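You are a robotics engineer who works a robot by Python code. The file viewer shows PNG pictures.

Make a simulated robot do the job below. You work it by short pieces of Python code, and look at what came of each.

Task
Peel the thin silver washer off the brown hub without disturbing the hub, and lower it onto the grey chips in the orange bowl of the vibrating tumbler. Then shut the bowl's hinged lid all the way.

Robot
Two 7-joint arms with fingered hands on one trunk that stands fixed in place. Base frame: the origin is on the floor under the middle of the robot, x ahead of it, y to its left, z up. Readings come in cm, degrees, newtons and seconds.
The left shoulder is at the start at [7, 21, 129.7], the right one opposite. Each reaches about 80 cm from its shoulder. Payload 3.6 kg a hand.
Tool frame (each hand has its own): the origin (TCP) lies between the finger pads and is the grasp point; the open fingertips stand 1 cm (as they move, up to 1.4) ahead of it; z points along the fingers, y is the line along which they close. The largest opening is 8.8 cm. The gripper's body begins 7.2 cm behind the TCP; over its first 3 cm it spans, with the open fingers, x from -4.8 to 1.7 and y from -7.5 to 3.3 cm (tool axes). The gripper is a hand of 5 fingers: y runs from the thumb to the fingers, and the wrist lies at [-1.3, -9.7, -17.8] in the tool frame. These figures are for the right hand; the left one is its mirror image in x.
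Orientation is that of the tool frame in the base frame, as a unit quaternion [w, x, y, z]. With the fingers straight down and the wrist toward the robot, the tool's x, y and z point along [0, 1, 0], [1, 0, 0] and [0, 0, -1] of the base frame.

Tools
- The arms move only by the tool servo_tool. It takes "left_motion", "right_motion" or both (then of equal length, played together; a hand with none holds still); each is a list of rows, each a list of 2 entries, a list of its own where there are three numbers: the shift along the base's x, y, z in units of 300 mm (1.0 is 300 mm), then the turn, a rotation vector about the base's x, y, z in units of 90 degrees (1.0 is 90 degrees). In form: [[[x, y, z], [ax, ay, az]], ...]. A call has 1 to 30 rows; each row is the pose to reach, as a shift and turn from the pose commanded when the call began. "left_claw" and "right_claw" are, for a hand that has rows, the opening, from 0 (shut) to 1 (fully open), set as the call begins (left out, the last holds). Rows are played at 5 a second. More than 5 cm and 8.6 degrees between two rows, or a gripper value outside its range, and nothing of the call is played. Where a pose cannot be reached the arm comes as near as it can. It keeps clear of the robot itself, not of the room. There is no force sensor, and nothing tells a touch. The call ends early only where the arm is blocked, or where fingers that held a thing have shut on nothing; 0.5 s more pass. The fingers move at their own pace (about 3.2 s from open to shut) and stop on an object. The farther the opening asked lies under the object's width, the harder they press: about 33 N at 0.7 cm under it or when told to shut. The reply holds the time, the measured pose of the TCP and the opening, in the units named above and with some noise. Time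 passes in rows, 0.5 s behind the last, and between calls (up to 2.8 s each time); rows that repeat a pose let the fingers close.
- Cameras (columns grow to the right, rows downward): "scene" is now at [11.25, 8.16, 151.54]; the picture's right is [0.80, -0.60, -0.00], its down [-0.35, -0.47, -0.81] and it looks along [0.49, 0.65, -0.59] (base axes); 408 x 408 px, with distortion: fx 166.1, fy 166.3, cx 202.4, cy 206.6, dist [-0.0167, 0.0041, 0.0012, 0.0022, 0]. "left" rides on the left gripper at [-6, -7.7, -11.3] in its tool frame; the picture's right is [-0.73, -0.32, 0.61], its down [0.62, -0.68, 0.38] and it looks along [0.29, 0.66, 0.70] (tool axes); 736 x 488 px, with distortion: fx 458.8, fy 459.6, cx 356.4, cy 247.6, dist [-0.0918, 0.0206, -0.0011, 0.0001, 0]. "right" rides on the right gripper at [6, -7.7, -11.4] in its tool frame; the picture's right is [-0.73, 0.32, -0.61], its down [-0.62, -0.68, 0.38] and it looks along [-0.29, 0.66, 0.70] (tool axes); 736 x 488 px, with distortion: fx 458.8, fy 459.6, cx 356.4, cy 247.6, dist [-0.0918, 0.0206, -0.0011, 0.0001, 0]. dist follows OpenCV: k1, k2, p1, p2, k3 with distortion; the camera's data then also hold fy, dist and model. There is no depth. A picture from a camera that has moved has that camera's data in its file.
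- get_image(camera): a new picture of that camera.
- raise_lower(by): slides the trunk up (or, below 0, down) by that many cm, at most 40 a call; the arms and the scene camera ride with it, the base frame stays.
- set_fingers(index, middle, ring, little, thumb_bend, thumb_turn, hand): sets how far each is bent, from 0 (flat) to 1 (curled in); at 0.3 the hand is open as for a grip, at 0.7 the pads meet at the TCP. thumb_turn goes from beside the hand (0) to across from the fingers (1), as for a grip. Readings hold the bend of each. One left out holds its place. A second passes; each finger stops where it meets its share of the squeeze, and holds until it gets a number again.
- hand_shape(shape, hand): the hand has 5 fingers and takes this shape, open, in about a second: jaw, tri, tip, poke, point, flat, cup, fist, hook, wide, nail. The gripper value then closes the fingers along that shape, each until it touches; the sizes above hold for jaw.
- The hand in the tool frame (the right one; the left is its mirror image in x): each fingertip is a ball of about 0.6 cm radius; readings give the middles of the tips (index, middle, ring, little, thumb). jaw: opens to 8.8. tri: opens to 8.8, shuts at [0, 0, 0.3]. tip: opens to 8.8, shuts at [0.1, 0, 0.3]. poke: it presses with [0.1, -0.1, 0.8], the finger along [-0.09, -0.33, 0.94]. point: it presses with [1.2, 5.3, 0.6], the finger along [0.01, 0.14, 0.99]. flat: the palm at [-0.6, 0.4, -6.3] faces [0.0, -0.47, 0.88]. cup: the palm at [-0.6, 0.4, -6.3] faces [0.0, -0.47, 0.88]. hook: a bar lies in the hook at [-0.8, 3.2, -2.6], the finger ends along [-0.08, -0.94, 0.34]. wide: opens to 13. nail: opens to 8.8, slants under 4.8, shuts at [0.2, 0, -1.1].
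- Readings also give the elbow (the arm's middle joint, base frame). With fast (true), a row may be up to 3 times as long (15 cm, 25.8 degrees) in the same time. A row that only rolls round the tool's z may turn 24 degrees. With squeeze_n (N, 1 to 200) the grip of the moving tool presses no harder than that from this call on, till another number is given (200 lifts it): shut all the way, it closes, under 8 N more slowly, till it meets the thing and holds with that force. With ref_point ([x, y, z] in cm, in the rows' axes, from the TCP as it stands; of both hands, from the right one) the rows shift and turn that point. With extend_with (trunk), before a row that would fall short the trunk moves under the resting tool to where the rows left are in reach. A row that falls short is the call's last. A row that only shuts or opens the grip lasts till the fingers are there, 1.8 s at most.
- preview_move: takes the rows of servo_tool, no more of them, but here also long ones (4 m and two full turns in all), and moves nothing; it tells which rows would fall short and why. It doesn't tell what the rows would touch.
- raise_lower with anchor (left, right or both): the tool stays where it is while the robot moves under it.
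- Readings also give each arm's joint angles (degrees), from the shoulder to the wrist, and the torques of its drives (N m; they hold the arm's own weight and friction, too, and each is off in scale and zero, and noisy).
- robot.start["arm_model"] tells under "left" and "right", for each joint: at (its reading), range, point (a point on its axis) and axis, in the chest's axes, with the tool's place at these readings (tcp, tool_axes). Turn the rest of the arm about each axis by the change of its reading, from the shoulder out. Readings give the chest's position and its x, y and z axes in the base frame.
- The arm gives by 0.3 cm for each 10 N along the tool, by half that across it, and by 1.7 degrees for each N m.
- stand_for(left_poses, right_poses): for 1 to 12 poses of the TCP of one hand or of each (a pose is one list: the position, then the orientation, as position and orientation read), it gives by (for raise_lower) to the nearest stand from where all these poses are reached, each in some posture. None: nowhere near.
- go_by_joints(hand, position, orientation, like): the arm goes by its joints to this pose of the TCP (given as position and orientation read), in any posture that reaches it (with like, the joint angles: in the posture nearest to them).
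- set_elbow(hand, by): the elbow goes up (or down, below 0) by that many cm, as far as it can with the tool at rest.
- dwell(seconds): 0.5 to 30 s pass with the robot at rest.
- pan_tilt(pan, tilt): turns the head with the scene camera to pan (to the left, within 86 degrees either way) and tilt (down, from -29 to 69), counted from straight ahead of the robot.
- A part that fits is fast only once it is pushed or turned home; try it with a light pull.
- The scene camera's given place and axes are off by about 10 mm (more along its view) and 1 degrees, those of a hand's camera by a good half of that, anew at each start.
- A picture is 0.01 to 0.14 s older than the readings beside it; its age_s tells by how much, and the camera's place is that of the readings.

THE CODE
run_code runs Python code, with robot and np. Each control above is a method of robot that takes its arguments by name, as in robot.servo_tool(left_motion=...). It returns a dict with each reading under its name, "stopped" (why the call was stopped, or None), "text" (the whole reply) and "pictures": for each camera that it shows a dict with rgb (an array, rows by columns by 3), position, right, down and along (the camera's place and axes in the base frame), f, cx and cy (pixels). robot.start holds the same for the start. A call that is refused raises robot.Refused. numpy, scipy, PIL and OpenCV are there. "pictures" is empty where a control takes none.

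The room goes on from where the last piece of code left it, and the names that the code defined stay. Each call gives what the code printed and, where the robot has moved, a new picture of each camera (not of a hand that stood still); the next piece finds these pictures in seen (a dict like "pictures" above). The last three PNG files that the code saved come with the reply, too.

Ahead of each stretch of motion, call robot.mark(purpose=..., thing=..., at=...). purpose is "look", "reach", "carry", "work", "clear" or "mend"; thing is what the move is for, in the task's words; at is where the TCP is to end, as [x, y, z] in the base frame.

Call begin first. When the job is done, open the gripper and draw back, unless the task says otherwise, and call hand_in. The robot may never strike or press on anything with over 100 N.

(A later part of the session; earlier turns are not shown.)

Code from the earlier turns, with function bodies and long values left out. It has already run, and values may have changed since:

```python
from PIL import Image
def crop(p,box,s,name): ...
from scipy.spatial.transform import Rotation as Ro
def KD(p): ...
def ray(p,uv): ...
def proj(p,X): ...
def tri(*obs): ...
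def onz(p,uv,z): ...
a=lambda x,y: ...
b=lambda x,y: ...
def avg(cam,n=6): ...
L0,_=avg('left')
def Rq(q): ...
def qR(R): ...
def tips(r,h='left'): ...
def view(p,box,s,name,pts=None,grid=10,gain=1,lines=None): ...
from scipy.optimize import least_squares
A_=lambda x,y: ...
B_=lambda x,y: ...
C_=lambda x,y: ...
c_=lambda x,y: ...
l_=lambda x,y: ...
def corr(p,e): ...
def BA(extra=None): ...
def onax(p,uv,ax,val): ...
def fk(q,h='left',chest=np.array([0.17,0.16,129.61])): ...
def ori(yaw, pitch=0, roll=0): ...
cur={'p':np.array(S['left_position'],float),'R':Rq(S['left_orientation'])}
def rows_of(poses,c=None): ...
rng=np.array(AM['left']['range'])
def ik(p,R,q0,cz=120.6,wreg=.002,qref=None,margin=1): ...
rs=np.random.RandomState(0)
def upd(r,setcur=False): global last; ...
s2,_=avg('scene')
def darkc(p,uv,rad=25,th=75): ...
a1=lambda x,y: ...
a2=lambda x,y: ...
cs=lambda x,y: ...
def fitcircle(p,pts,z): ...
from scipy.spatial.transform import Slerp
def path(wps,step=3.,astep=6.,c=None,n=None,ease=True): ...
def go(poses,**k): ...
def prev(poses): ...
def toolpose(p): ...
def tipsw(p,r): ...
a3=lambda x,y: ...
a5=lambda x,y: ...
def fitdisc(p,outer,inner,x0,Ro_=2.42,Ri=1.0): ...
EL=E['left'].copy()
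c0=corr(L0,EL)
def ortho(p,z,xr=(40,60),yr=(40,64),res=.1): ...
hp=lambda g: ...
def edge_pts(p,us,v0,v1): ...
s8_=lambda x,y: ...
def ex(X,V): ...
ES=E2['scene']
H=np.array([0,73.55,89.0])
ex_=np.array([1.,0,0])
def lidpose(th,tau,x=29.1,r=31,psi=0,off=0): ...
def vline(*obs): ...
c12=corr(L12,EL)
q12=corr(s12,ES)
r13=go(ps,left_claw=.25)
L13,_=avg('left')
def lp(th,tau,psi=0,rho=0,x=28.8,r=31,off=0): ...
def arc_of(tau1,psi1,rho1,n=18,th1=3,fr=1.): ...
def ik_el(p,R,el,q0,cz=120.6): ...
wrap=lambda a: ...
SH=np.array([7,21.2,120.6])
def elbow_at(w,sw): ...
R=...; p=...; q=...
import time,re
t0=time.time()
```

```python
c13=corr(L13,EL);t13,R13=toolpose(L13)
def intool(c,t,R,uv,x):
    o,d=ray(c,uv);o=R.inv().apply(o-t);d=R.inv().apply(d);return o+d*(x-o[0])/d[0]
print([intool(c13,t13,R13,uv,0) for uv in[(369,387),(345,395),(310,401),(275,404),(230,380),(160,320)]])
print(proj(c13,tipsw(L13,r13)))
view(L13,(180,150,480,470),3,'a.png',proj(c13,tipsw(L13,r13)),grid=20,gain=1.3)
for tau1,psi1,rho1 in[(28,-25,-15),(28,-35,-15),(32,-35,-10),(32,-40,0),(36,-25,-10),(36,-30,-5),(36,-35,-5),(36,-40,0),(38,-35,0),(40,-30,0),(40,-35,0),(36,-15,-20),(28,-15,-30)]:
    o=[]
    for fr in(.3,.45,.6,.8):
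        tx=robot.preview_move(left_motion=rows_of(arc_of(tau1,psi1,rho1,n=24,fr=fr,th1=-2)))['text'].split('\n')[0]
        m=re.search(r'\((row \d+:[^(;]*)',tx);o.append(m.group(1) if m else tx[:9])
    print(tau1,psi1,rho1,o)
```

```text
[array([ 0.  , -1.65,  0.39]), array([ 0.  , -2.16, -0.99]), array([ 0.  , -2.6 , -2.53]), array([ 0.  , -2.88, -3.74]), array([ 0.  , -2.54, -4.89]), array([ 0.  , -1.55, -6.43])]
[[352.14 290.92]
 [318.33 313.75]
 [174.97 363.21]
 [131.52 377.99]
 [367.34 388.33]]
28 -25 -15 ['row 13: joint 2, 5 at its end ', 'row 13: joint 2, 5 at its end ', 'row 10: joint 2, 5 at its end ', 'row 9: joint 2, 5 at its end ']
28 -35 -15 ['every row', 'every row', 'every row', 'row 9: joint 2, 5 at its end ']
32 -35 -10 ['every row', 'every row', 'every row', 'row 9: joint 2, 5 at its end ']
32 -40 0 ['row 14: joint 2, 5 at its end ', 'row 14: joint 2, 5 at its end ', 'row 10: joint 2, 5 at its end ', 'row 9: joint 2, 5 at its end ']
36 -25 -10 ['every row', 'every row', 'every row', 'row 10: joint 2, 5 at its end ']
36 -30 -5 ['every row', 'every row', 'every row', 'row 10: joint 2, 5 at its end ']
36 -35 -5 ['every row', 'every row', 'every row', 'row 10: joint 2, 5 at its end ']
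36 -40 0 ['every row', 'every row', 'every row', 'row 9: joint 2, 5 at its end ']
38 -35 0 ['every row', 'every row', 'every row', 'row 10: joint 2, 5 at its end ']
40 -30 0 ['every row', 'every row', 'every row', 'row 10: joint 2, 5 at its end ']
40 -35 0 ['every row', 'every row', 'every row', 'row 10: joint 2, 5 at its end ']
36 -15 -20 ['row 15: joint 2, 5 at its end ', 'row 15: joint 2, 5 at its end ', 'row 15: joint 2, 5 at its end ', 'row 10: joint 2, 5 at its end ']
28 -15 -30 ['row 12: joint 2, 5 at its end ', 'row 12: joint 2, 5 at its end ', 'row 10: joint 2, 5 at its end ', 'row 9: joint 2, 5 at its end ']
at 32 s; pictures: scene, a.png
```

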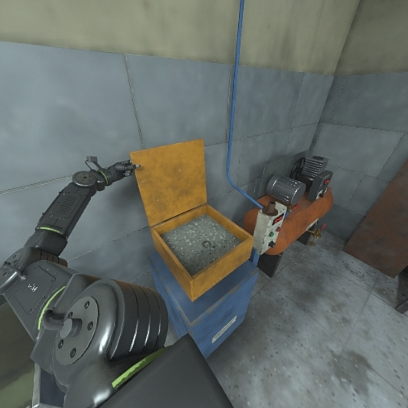

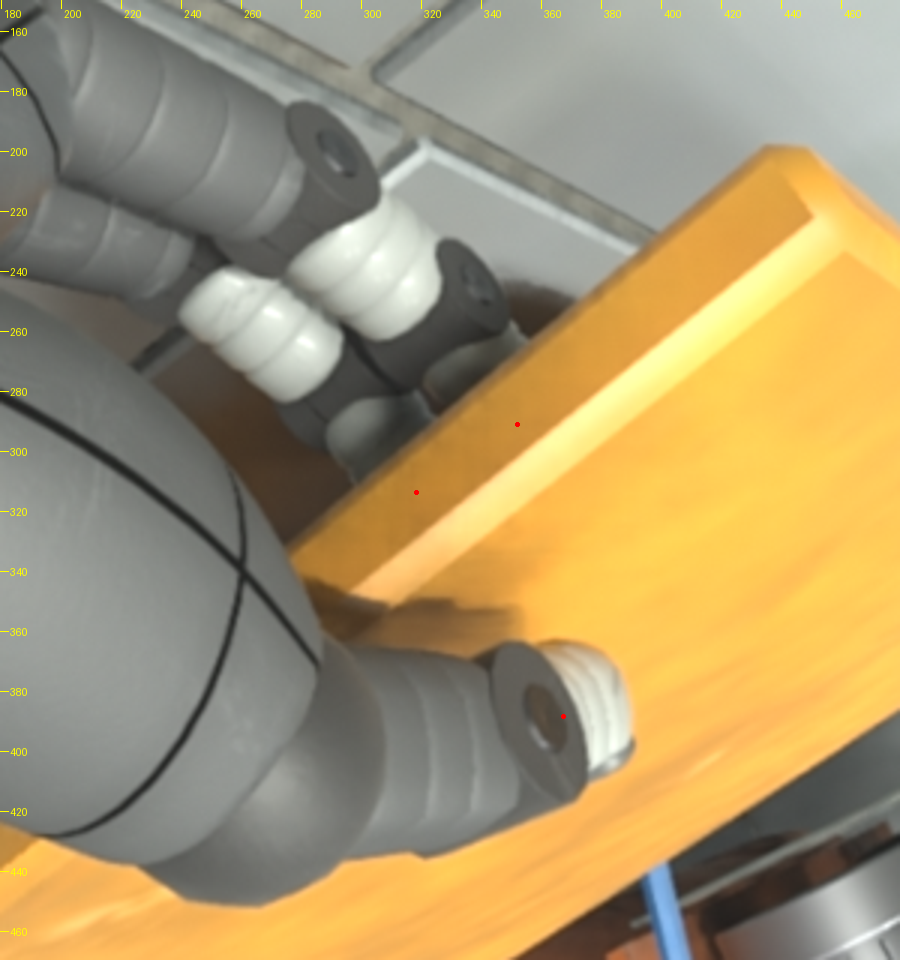

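```python
edge=tri((c12,(525.7,292)),(c13,(180+815/3-.5,150+217/3-.5)));print('edge',edge)
XE=float(np.clip(edge[0][0],26.5,26.9))
TH=np.array([0,-2.2,0.3])
def cage(th,tau,psi,rho=0,ins=1.6,r=31.3,gap=0):
    _,R=lp(th,tau,psi,rho);t=np.radians(th);u=np.array([0,-np.cos(t),np.sin(t)]);n=np.array([0,np.sin(t),np.cos(t)])
    d=R.apply([0,np.sin(np.radians(15)),np.cos(np.radians(15))]);sl=max(np.arctan2(-d@n,d[0]),0)
    h=ins*np.tan(sl)+.62/np.cos(sl)
    return H+(XE+ins)*ex_+r*u-(.52+h+gap)*n-R.apply(TH),R
N=28;t=np.arange(1,N+1)/N;t=.45*t+.55*(3*t**2-2*t**3);ps=[]
for th in 95-87*t:
    s=min(1,(95-th)/48);s=1-(1-s)**1.4
    ps.append(cage(th,15+22*s,-35*s,-3*s,ins=2-.4*s,r=31,gap=.9*max(0,1-(95-th)/10)))
allp=[(cur['p'],cur['R'])]+ps
print(max(np.linalg.norm(b_[0]-a_[0]) for a_,b_ in zip(allp,ps)),max(np.degrees((b_[1]*a_[1].inv()).magnitude()) for a_,b_ in zip(allp,ps)),ps[0][0],ps[-1][0])
pv=robot.preview_move(left_motion=rows_of(ps+[cage(-1,37,-35,-3,ins=-1,r=31)]))['text'];print(pv)
mx=max(np.degrees((b_[1]*a_[1].inv()).magnitude()) for a_,b_ in zip(allp,ps))
if pv.startswith('every') and mx<8.5:
    robot.mark(purpose='work',thing="bowl's hinged lid",at=ps[-1][0].tolist())
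    r14=go(ps,left_claw=.35)
    L14,_=avg('left');s14,_=avg('scene')
    view(s14,(120,180,300,330),5.5,'c.png',proj(corr(s14,ES),tipsw(L14,r14)),gain=1.3)
    view(L14,(200,130,620,488),2.4,'a.png',proj(corr(L14,EL),tipsw(L14,r14)),grid=20,gain=1.2)
```

```text
edge (array([ 25.91,  76.19, 124.71]), [0.02, 0.02])
2.276883868032914 5.628138298796652 [ 28.8   75.67 119.94] [28.99 42.11 93.25]
every row is in reach
left fingertips at the last pose, as now bent (base frame): [[27.2, 40.4, 90.6], [28.0, 41.6, 90.7], [24.4, 45.7, 92.2], [24.5, 46.8, 92.5], [25.8, 42.4, 88.1]]
stopped: None
time: 37.8
left_position: [29.01, 42.12, 93.17]
left_orientation: [0.43, 0.776, 0.422, 0.187]
left_opening: 3.01
left_shape: tri
left_bend: [0.56, 0.56, 0.95, 0.96, 0.58, 1.0]
left_fingertips: [[-0.71, 2.11, 0.25], [0.8, 2.01, 0.26], [2.17, -0.69, -4.56], [3.15, -0.66, -5.13], [-0.09, -2.22, 0.32]]
left_joint angles: [130.8, 147.5, -136.9, 100.6, 151.0, -64.6, -100.4]
left_joint torques: [-0.47, -8.45, 5.69, 4.35, 1.06, -0.07, 0.25]
left_elbow: [-10.48, 39.12, 102.86]
left joints allow a turn about the tool's z of: [80.0, -20.0]
trunk travel left (down, up): [-74.3, 19.7]
chest position: [0.13, 0.24, 120.66]
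chest axes: [[1.0, 0.0, -0.0009], [0.0, 1.0, -0.0019], [0.0009, 0.0019, 1.0]]
head pan, tilt: [53.0, 35.8]
at 38 s; pictures: scene, left, c.png, a.png
```

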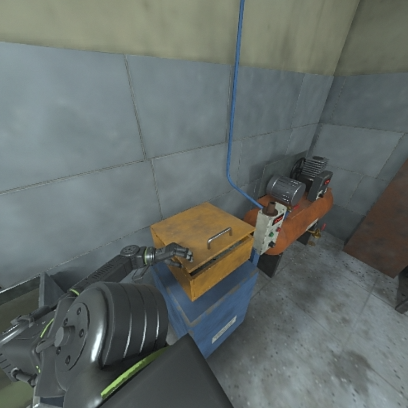

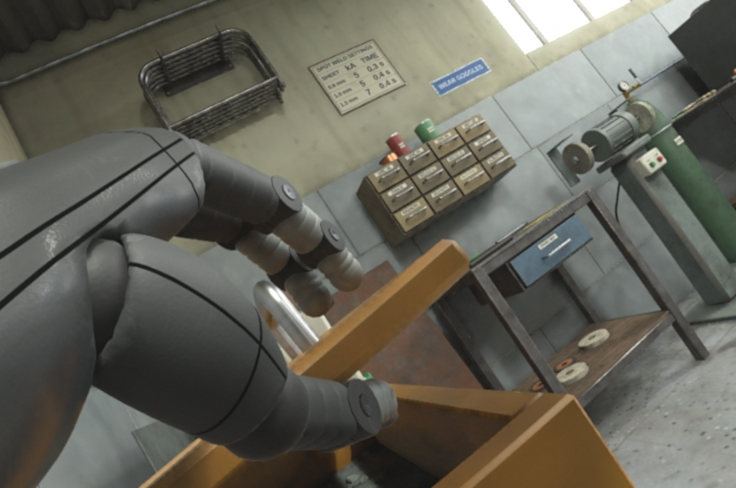

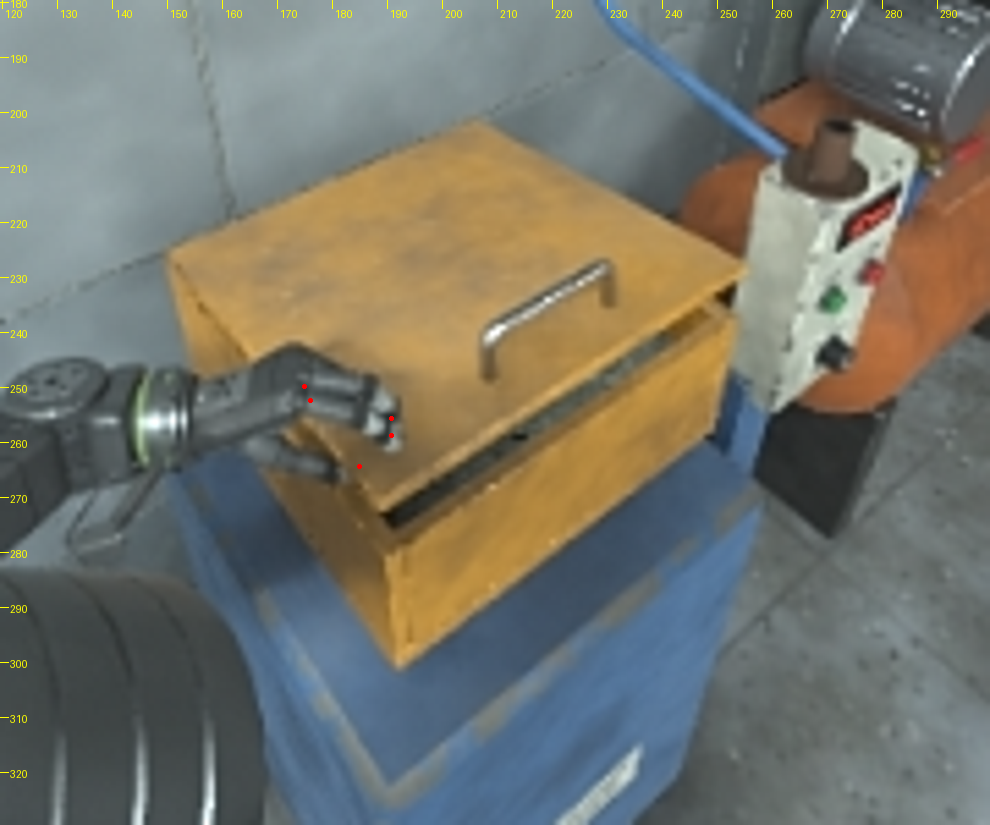

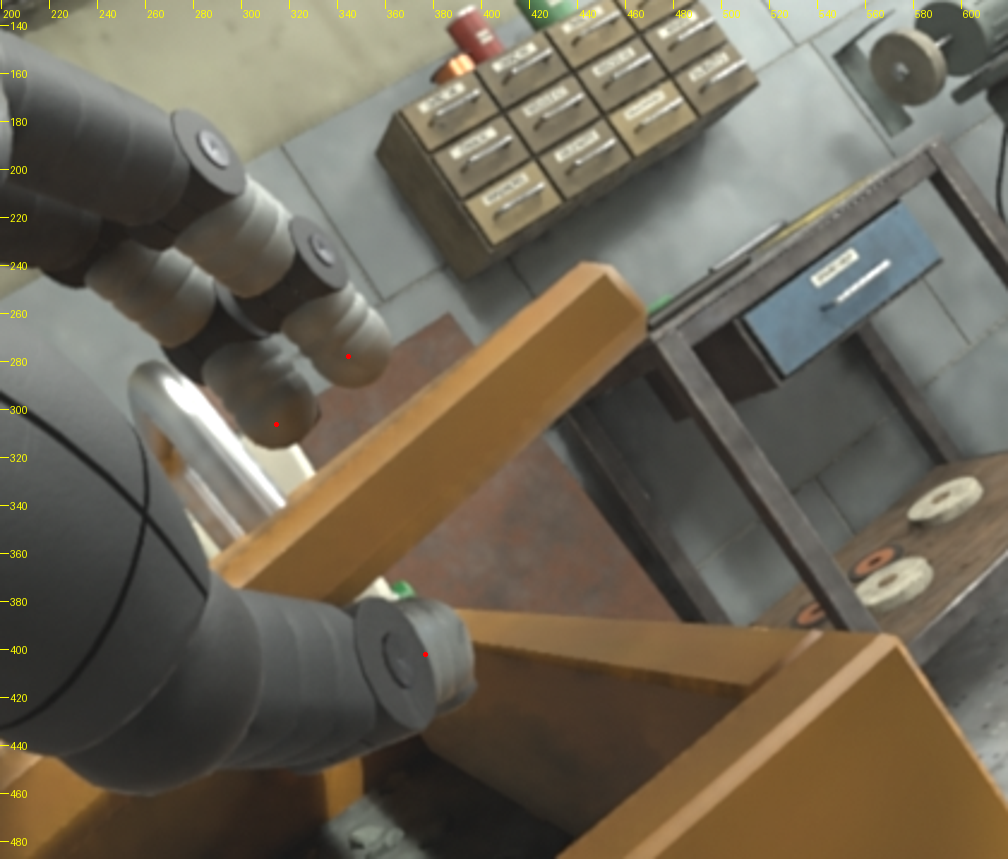

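```python
c14=corr(L14,EL);q14=corr(s14,ES);T14=tipsw(L14,r14);print(T14,toolpose(L14)[0])
a14=lambda x,y:(200+x/2.4-.5,130+y/2.4-.5);s14_=lambda x,y:(120+x/5.5-.5,180+y/5.5-.5)
print('rim corner',tri((c14,a14(897,636)),(q12,(60+558/4.2-.5,115+686/4.2-.5))),tri((c14,a14(897,636)),(c0,(665.5,473.5))))
print('lid corner',tri((c14,a14(608,268)),(q14,s14_(385,500))))
for z in(88.1,88.3,88.5):print(z,[onz(c14,a14(*t),z) for t in[(897,636),(640,857),(555,857)]])
for x in(26.3,26.6,26.9):print(x,[onax(c14,a14(*t),0,x) for t in[(608,268),(652,332),(350,600),(235,580)]])
print([onz(c0,uv,88.3) for uv in[(665.5,473.5),(503.8,262.5)]])
view(L0,(600,420,700,488),8,'a.png')
```

```text
[[29.86 41.01 94.62]
 [30.68 42.26 94.42]
 [26.97 46.56 94.8 ]
 [27.17 47.64 95.07]
 [28.1  42.66 90.97]] [29.05 42.29 92.97]
rim corner (array([28.01, 37.74, 87.81]), [0.37, 0.37]) (array([26.67, 37.43, 87.91]), [0.61, 0.61])
lid corner (array([27.32, 38.08, 93.51]), [0.13, 0.13])
88.1 [array([26.68, 38.13, 88.1 ]), array([26.78, 42.12, 88.1 ]), array([28.29, 42.65, 88.1 ])]
88.3 [array([26.22, 38.38, 88.3 ]), array([26.31, 42.22, 88.3 ]), array([27.77, 42.73, 88.3 ])]
88.5 [array([25.76, 38.64, 88.5 ]), array([25.85, 42.32, 88.5 ]), array([27.25, 42.81, 88.5 ])]
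26.3 [array([26.3 , 38.73, 93.56]), array([26.3 , 38.73, 92.67]), array([26.3 , 43.28, 92.17]), array([26.3 , 44.15, 92.99])]
26.6 [array([26.6 , 38.57, 93.57]), array([26.6 , 38.58, 92.66]), array([26.6 , 43.24, 92.14]), array([26.6 , 44.13, 92.98])]
26.9 [array([26.9 , 38.42, 93.58]), array([26.9 , 38.42, 92.64]), array([26.9 , 43.2 , 92.11]), array([26.9 , 44.12, 92.98])]
[array([26.34, 36.88, 88.3 ]), array([62.78, 37.82, 88.3 ])]
at 38 s; pictures: a.png
```

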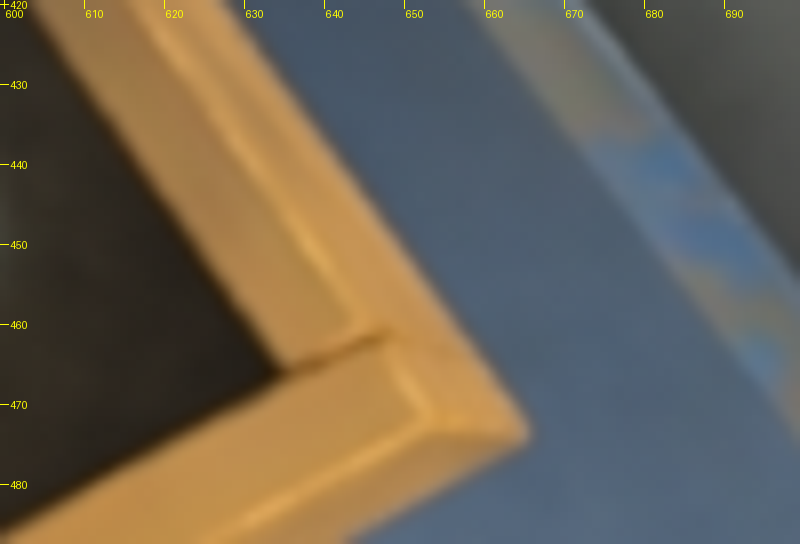

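```python
print(tri((c14,a14(897,636)),(c0,(653,472))))
th_path=[(27.95,90.6),(27.7,90.1),(27.45,89.6),(27.15,89.2),(26.85,89.0),(26.6,88.92),(26.42,88.85),(26.28,88.77),(26.15,88.66),(26.03,88.52),(25.9,88.4),(25.7,88.3),(25.4,88.25),(25.1,88.25)]
ps=[(cur['p']+np.array([x-T14[4][0],-.2*(T14[4][2]-z)/2.7,z-T14[4][2]]),cur['R']) for x,z in th_path]
pv=robot.preview_move(left_motion=rows_of(ps))['text'];print(pv)
if pv.startswith('every'):
    robot.mark(purpose='work',thing="bowl's hinged lid",at=ps[-1][0].tolist())
    r15=go(ps)
    L15,_=avg('left');s15,_=avg('scene')
    view(s15,(120,180,300,330),5.5,'c.png',gain=1.3)
    view(L15,(200,100,620,458),2.4,'a.png',proj(corr(L15,EL),tipsw(L15,r15)),grid=20,gain=1.2)
```

```text
(array([27.09, 37.96, 87.94]), [0.05, 0.05])
every row is in reach
left fingertips at the last pose, as now bent (base frame): [[26.9, 40.6, 92.1], [27.8, 41.8, 92.0], [24.0, 46.1, 92.4], [24.2, 47.2, 92.6], [25.2, 42.4, 88.5]]
stopped: None
time: 40.9
left_position: [26.19, 41.92, 90.48]
left_orientation: [0.428, 0.776, 0.423, 0.187]
left_opening: 3.06
left_shape: tri
left_bend: [0.56, 0.56, 0.95, 0.96, 0.56, 1.0]
left_fingertips: [[-0.71, 2.11, 0.25], [0.8, 2.01, 0.26], [2.17, -0.69, -4.56], [3.15, -0.66, -5.13], [-0.09, -2.22, 0.32]]
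left_joint angles: [125.7, 146.7, -140.5, 97.4, 157.3, -67.0, -110.0]
left_joint torques: [-2.17, -7.53, 5.13, 3.04, 0.74, -0.34, 0.19]
left_elbow: [-11.74, 39.37, 104.38]
left joints allow a turn about the tool's z of: [60.0, -10.0]
trunk travel left (down, up): [-74.3, 19.7]
chest position: [0.08, 0.2, 120.76]
chest axes: [[1.0, 0.0, -0.0011], [0.0, 1.0, -0.0014], [0.0011, 0.0014, 1.0]]
head pan, tilt: [53.0, 35.8]
at 41 s; pictures: scene, left, c.png, a.png
```

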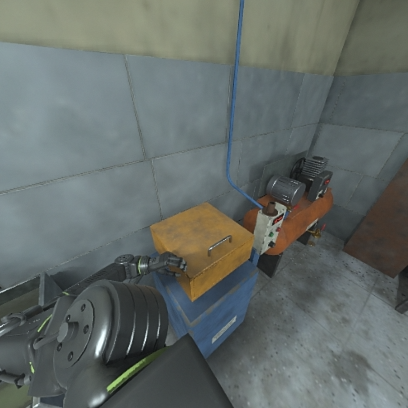

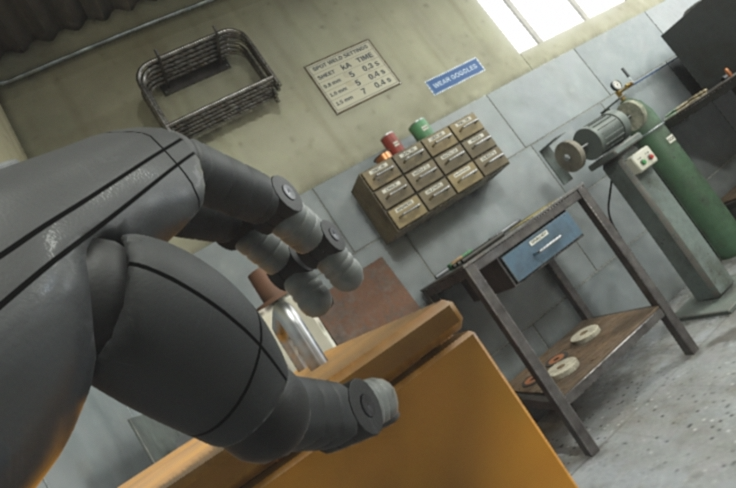

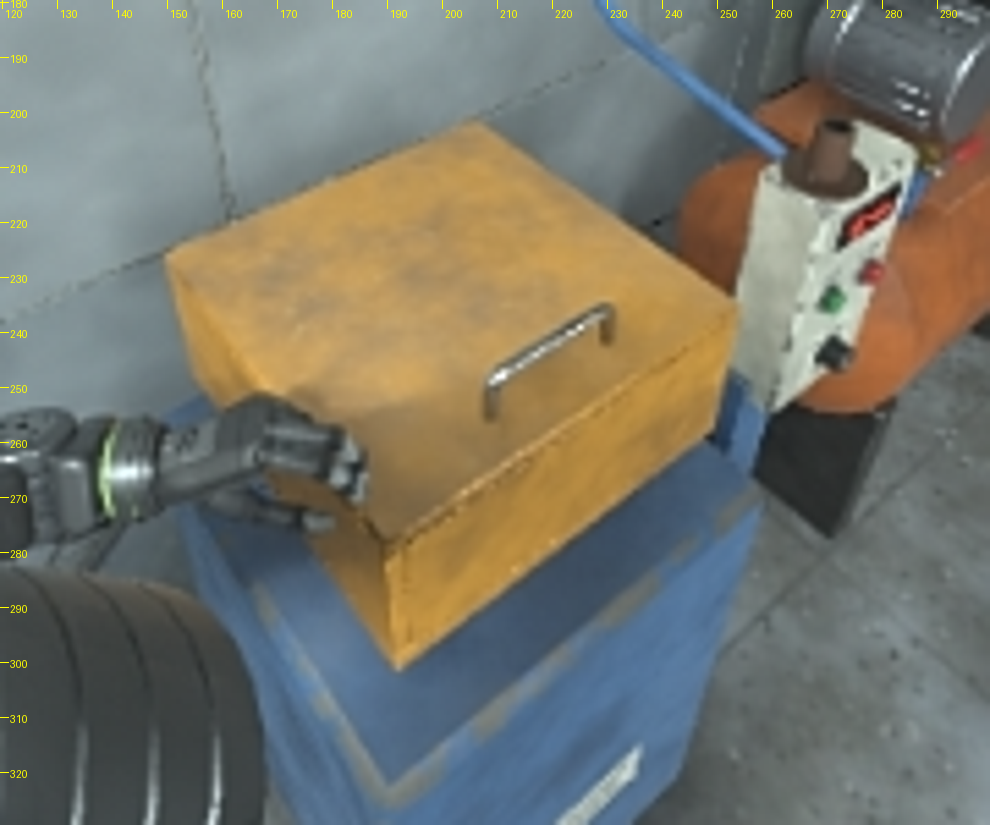

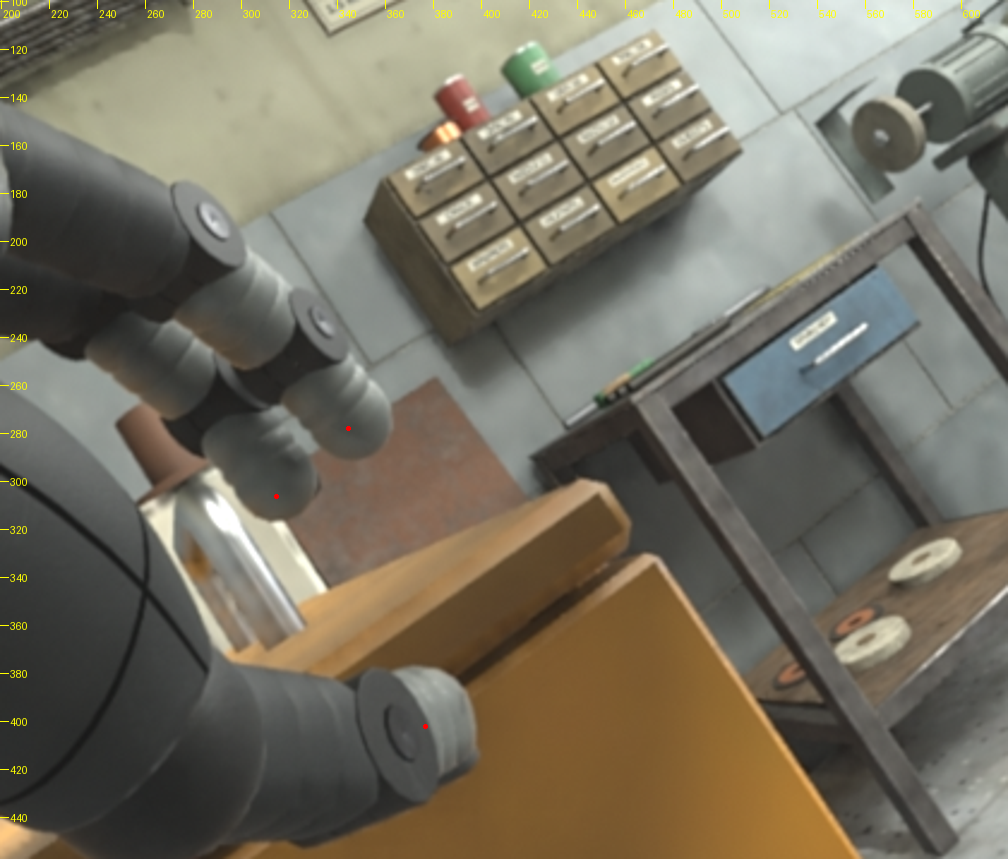

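```python
c15=corr(L15,EL);a15=lambda x,y:(200+x/2.4-.5,100+y/2.4-.5)
print('lid top edge',[onax(c15,a15(*t),0,26.9) for t in[(592,492),(345,672),(50,835)]])
print('lid low edge',[onax(c15,a15(*t),0,26.9) for t in[(622,555),(460,675)]])
print('rim',[onax(c15,a15(*t),0,26.9) for t in[(648,555),(472,688),(245,850)]])
view(L15,(100,380,360,488),4,'a.png',grid=20,gain=1.6)
p0=cur['p'].copy();R0_=cur['R']
for end,Re in[((22,45,103),lp(0,50,-35,-3)[1]),((23,46,102),lp(0,55,-30,0)[1]),((23,46,102),R0_)]:
    ps=path([(p0+[-1.2,.8,4],Slerp([0,1],Ro.concatenate([R0_,Re]))(.3)),(end,Re)],step=2);prev(ps)
```

```text
lid top edge [array([26.9 , 38.28, 89.39]), array([26.9 , 42.68, 89.32]), array([26.9 , 46.89, 89.72])]
lid low edge [array([26.9 , 38.44, 88.41]), array([26.9 , 41.39, 88.4 ])]
rim [array([26.9 , 38.11, 88.19]), array([26.9 , 41.35, 88.16]), array([26.9 , 44.98, 88.18])]
every row is in reach
left fingertips at the last pose, as now bent (base frame): [[23.2, 43.3, 104.0], [24.0, 44.6, 104.0], [20.5, 48.5, 106.3], [20.7, 49.5, 106.7], [20.9, 46.0, 101.3]]
every row is in reach
left fingertips at the last pose, as now bent (base frame): [[24.4, 44.4, 102.9], [25.1, 45.7, 102.9], [21.4, 49.4, 105.4], [21.6, 50.4, 105.7], [21.7, 46.8, 100.4]]
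every row is in reach
left fingertips at the last pose, as now bent (base frame): [[23.9, 44.7, 103.5], [24.8, 45.9, 103.4], [21.0, 50.2, 103.9], [21.2, 51.3, 104.0], [22.2, 46.5, 100.0]]
at 41 s; pictures: scene, a.png
```

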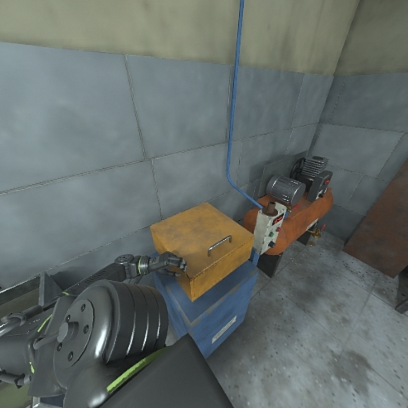

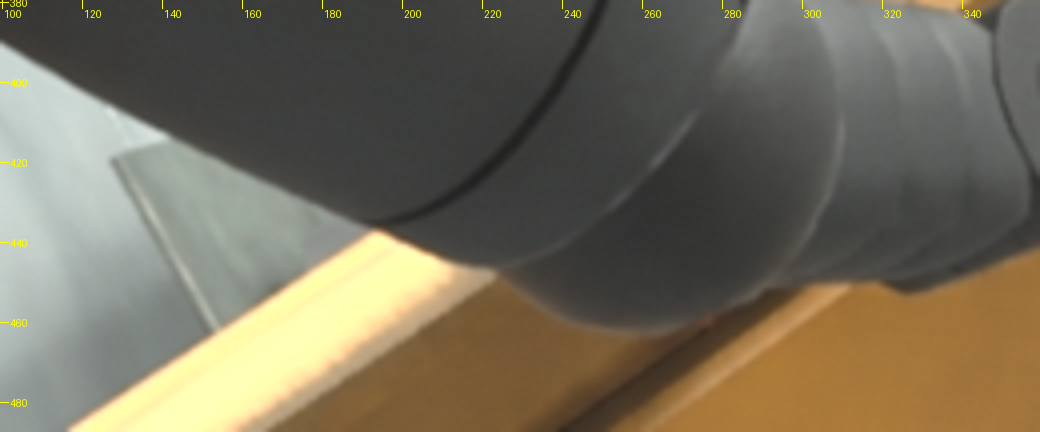

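```python
print([onax(c15,uv,0,26.9) for uv in[(162,487),(238,487),(258,487)]])
Re=lp(0,50,-35,-3)[1];end=(21,45,104)
ps=path([(p0+[-1.3,.8,4],Slerp([0,1],Ro.concatenate([R0_,Re]))(.3)),(end,Re)],step=2)
pv=robot.preview_move(left_motion=rows_of(ps))['text'];print(pv)
if pv.startswith('every'):
    robot.mark(purpose='clear',thing="bowl's hinged lid",at=list(end))
    r16=go(ps,left_claw=1.0)
    L16,_=avg('left');s16,_=avg('scene')
    view(s16,(120,180,300,330),5.5,'c.png',gain=1.3)
    A=Image.fromarray(np.clip(np.hstack([s2['rgb'][190:230,250:295],s16['rgb'][190:230,250:295]])*1.3,0,255).astype(np.uint8));A.resize((1080,480),Image.BICUBIC).save('b.png')
```

```text
[array([26.9 , 48.85, 89.7 ]), array([26.9 , 47.04, 88.46]), array([26.9 , 46.56, 88.12])]
every row is in reach
left fingertips at the last pose, as now bent (base frame): [[22.2, 43.3, 105.0], [23.0, 44.6, 105.0], [19.5, 48.5, 107.3], [19.7, 49.5, 107.7], [19.9, 46.0, 102.3]]
stopped: None
time: 43.3
left_position: [21.15, 45.03, 104.07]
left_orientation: [0.28, 0.841, 0.43, 0.169]
left_opening: 8.7
left_shape: tri
left_bend: [0.31, 0.3, 0.95, 0.96, 0.33, 0.97]
left_fingertips: [[-0.7, 4.78, 0.34], [0.7, 4.99, 0.25], [2.17, -0.69, -4.56], [3.15, -0.66, -5.13], [-0.04, -4.95, 0.09]]
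left_joint angles: [91.3, 146.8, -106.4, 117.0, 162.0, -60.9, -100.1]
left_joint torques: [-3.74, 0.52, 6.36, 1.74, 0.73, 0.0, 0.23]
left_elbow: [-17.28, 40.34, 119.27]
left joints allow a turn about the tool's z of: [80.0, 0.0]
trunk travel left (down, up): [-74.3, 19.7]
chest position: [0.07, 0.2, 120.73]
chest axes: [[1.0, 0.0, -0.001], [0.0, 1.0, -0.0014], [0.001, 0.0014, 1.0]]
head pan, tilt: [53.0, 35.8]
at 43 s; pictures: scene, left, c.png, b.png
```

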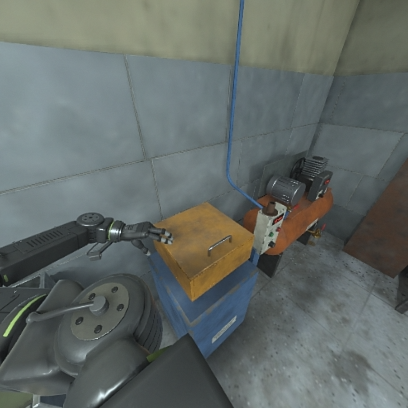

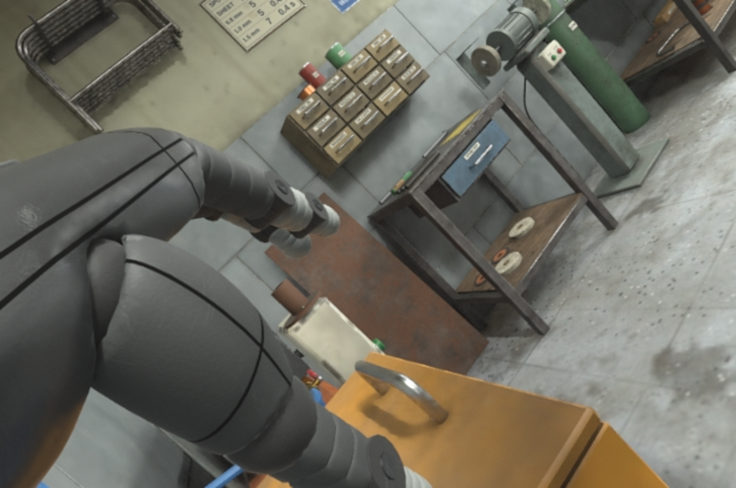

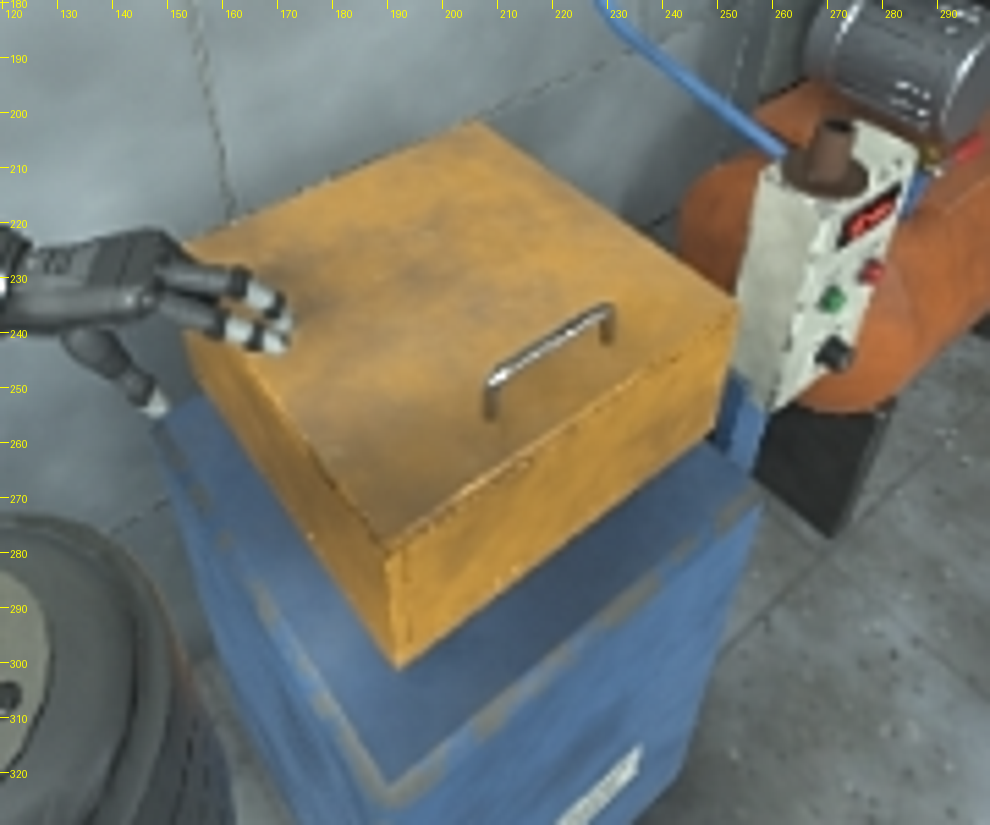

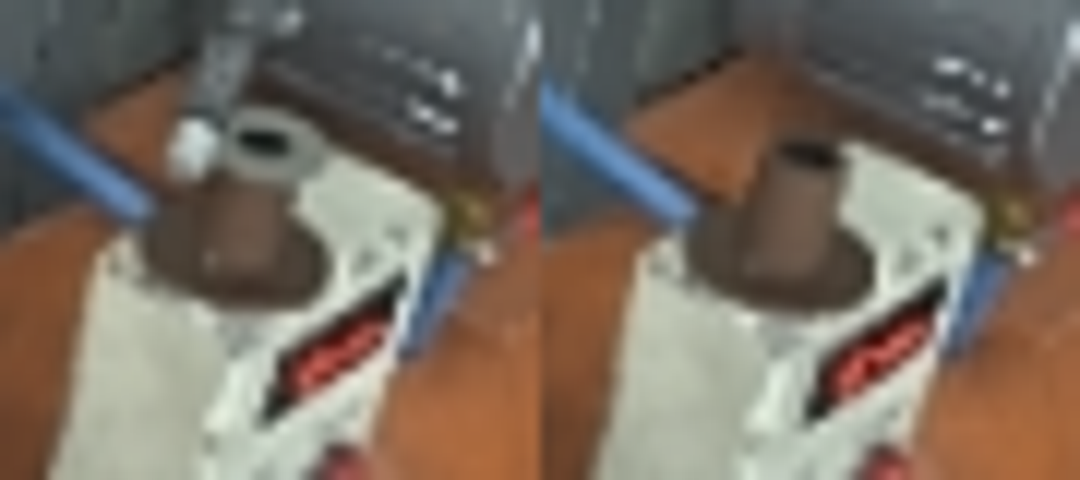

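Request:
hand_in()

```text
Handed in.
```

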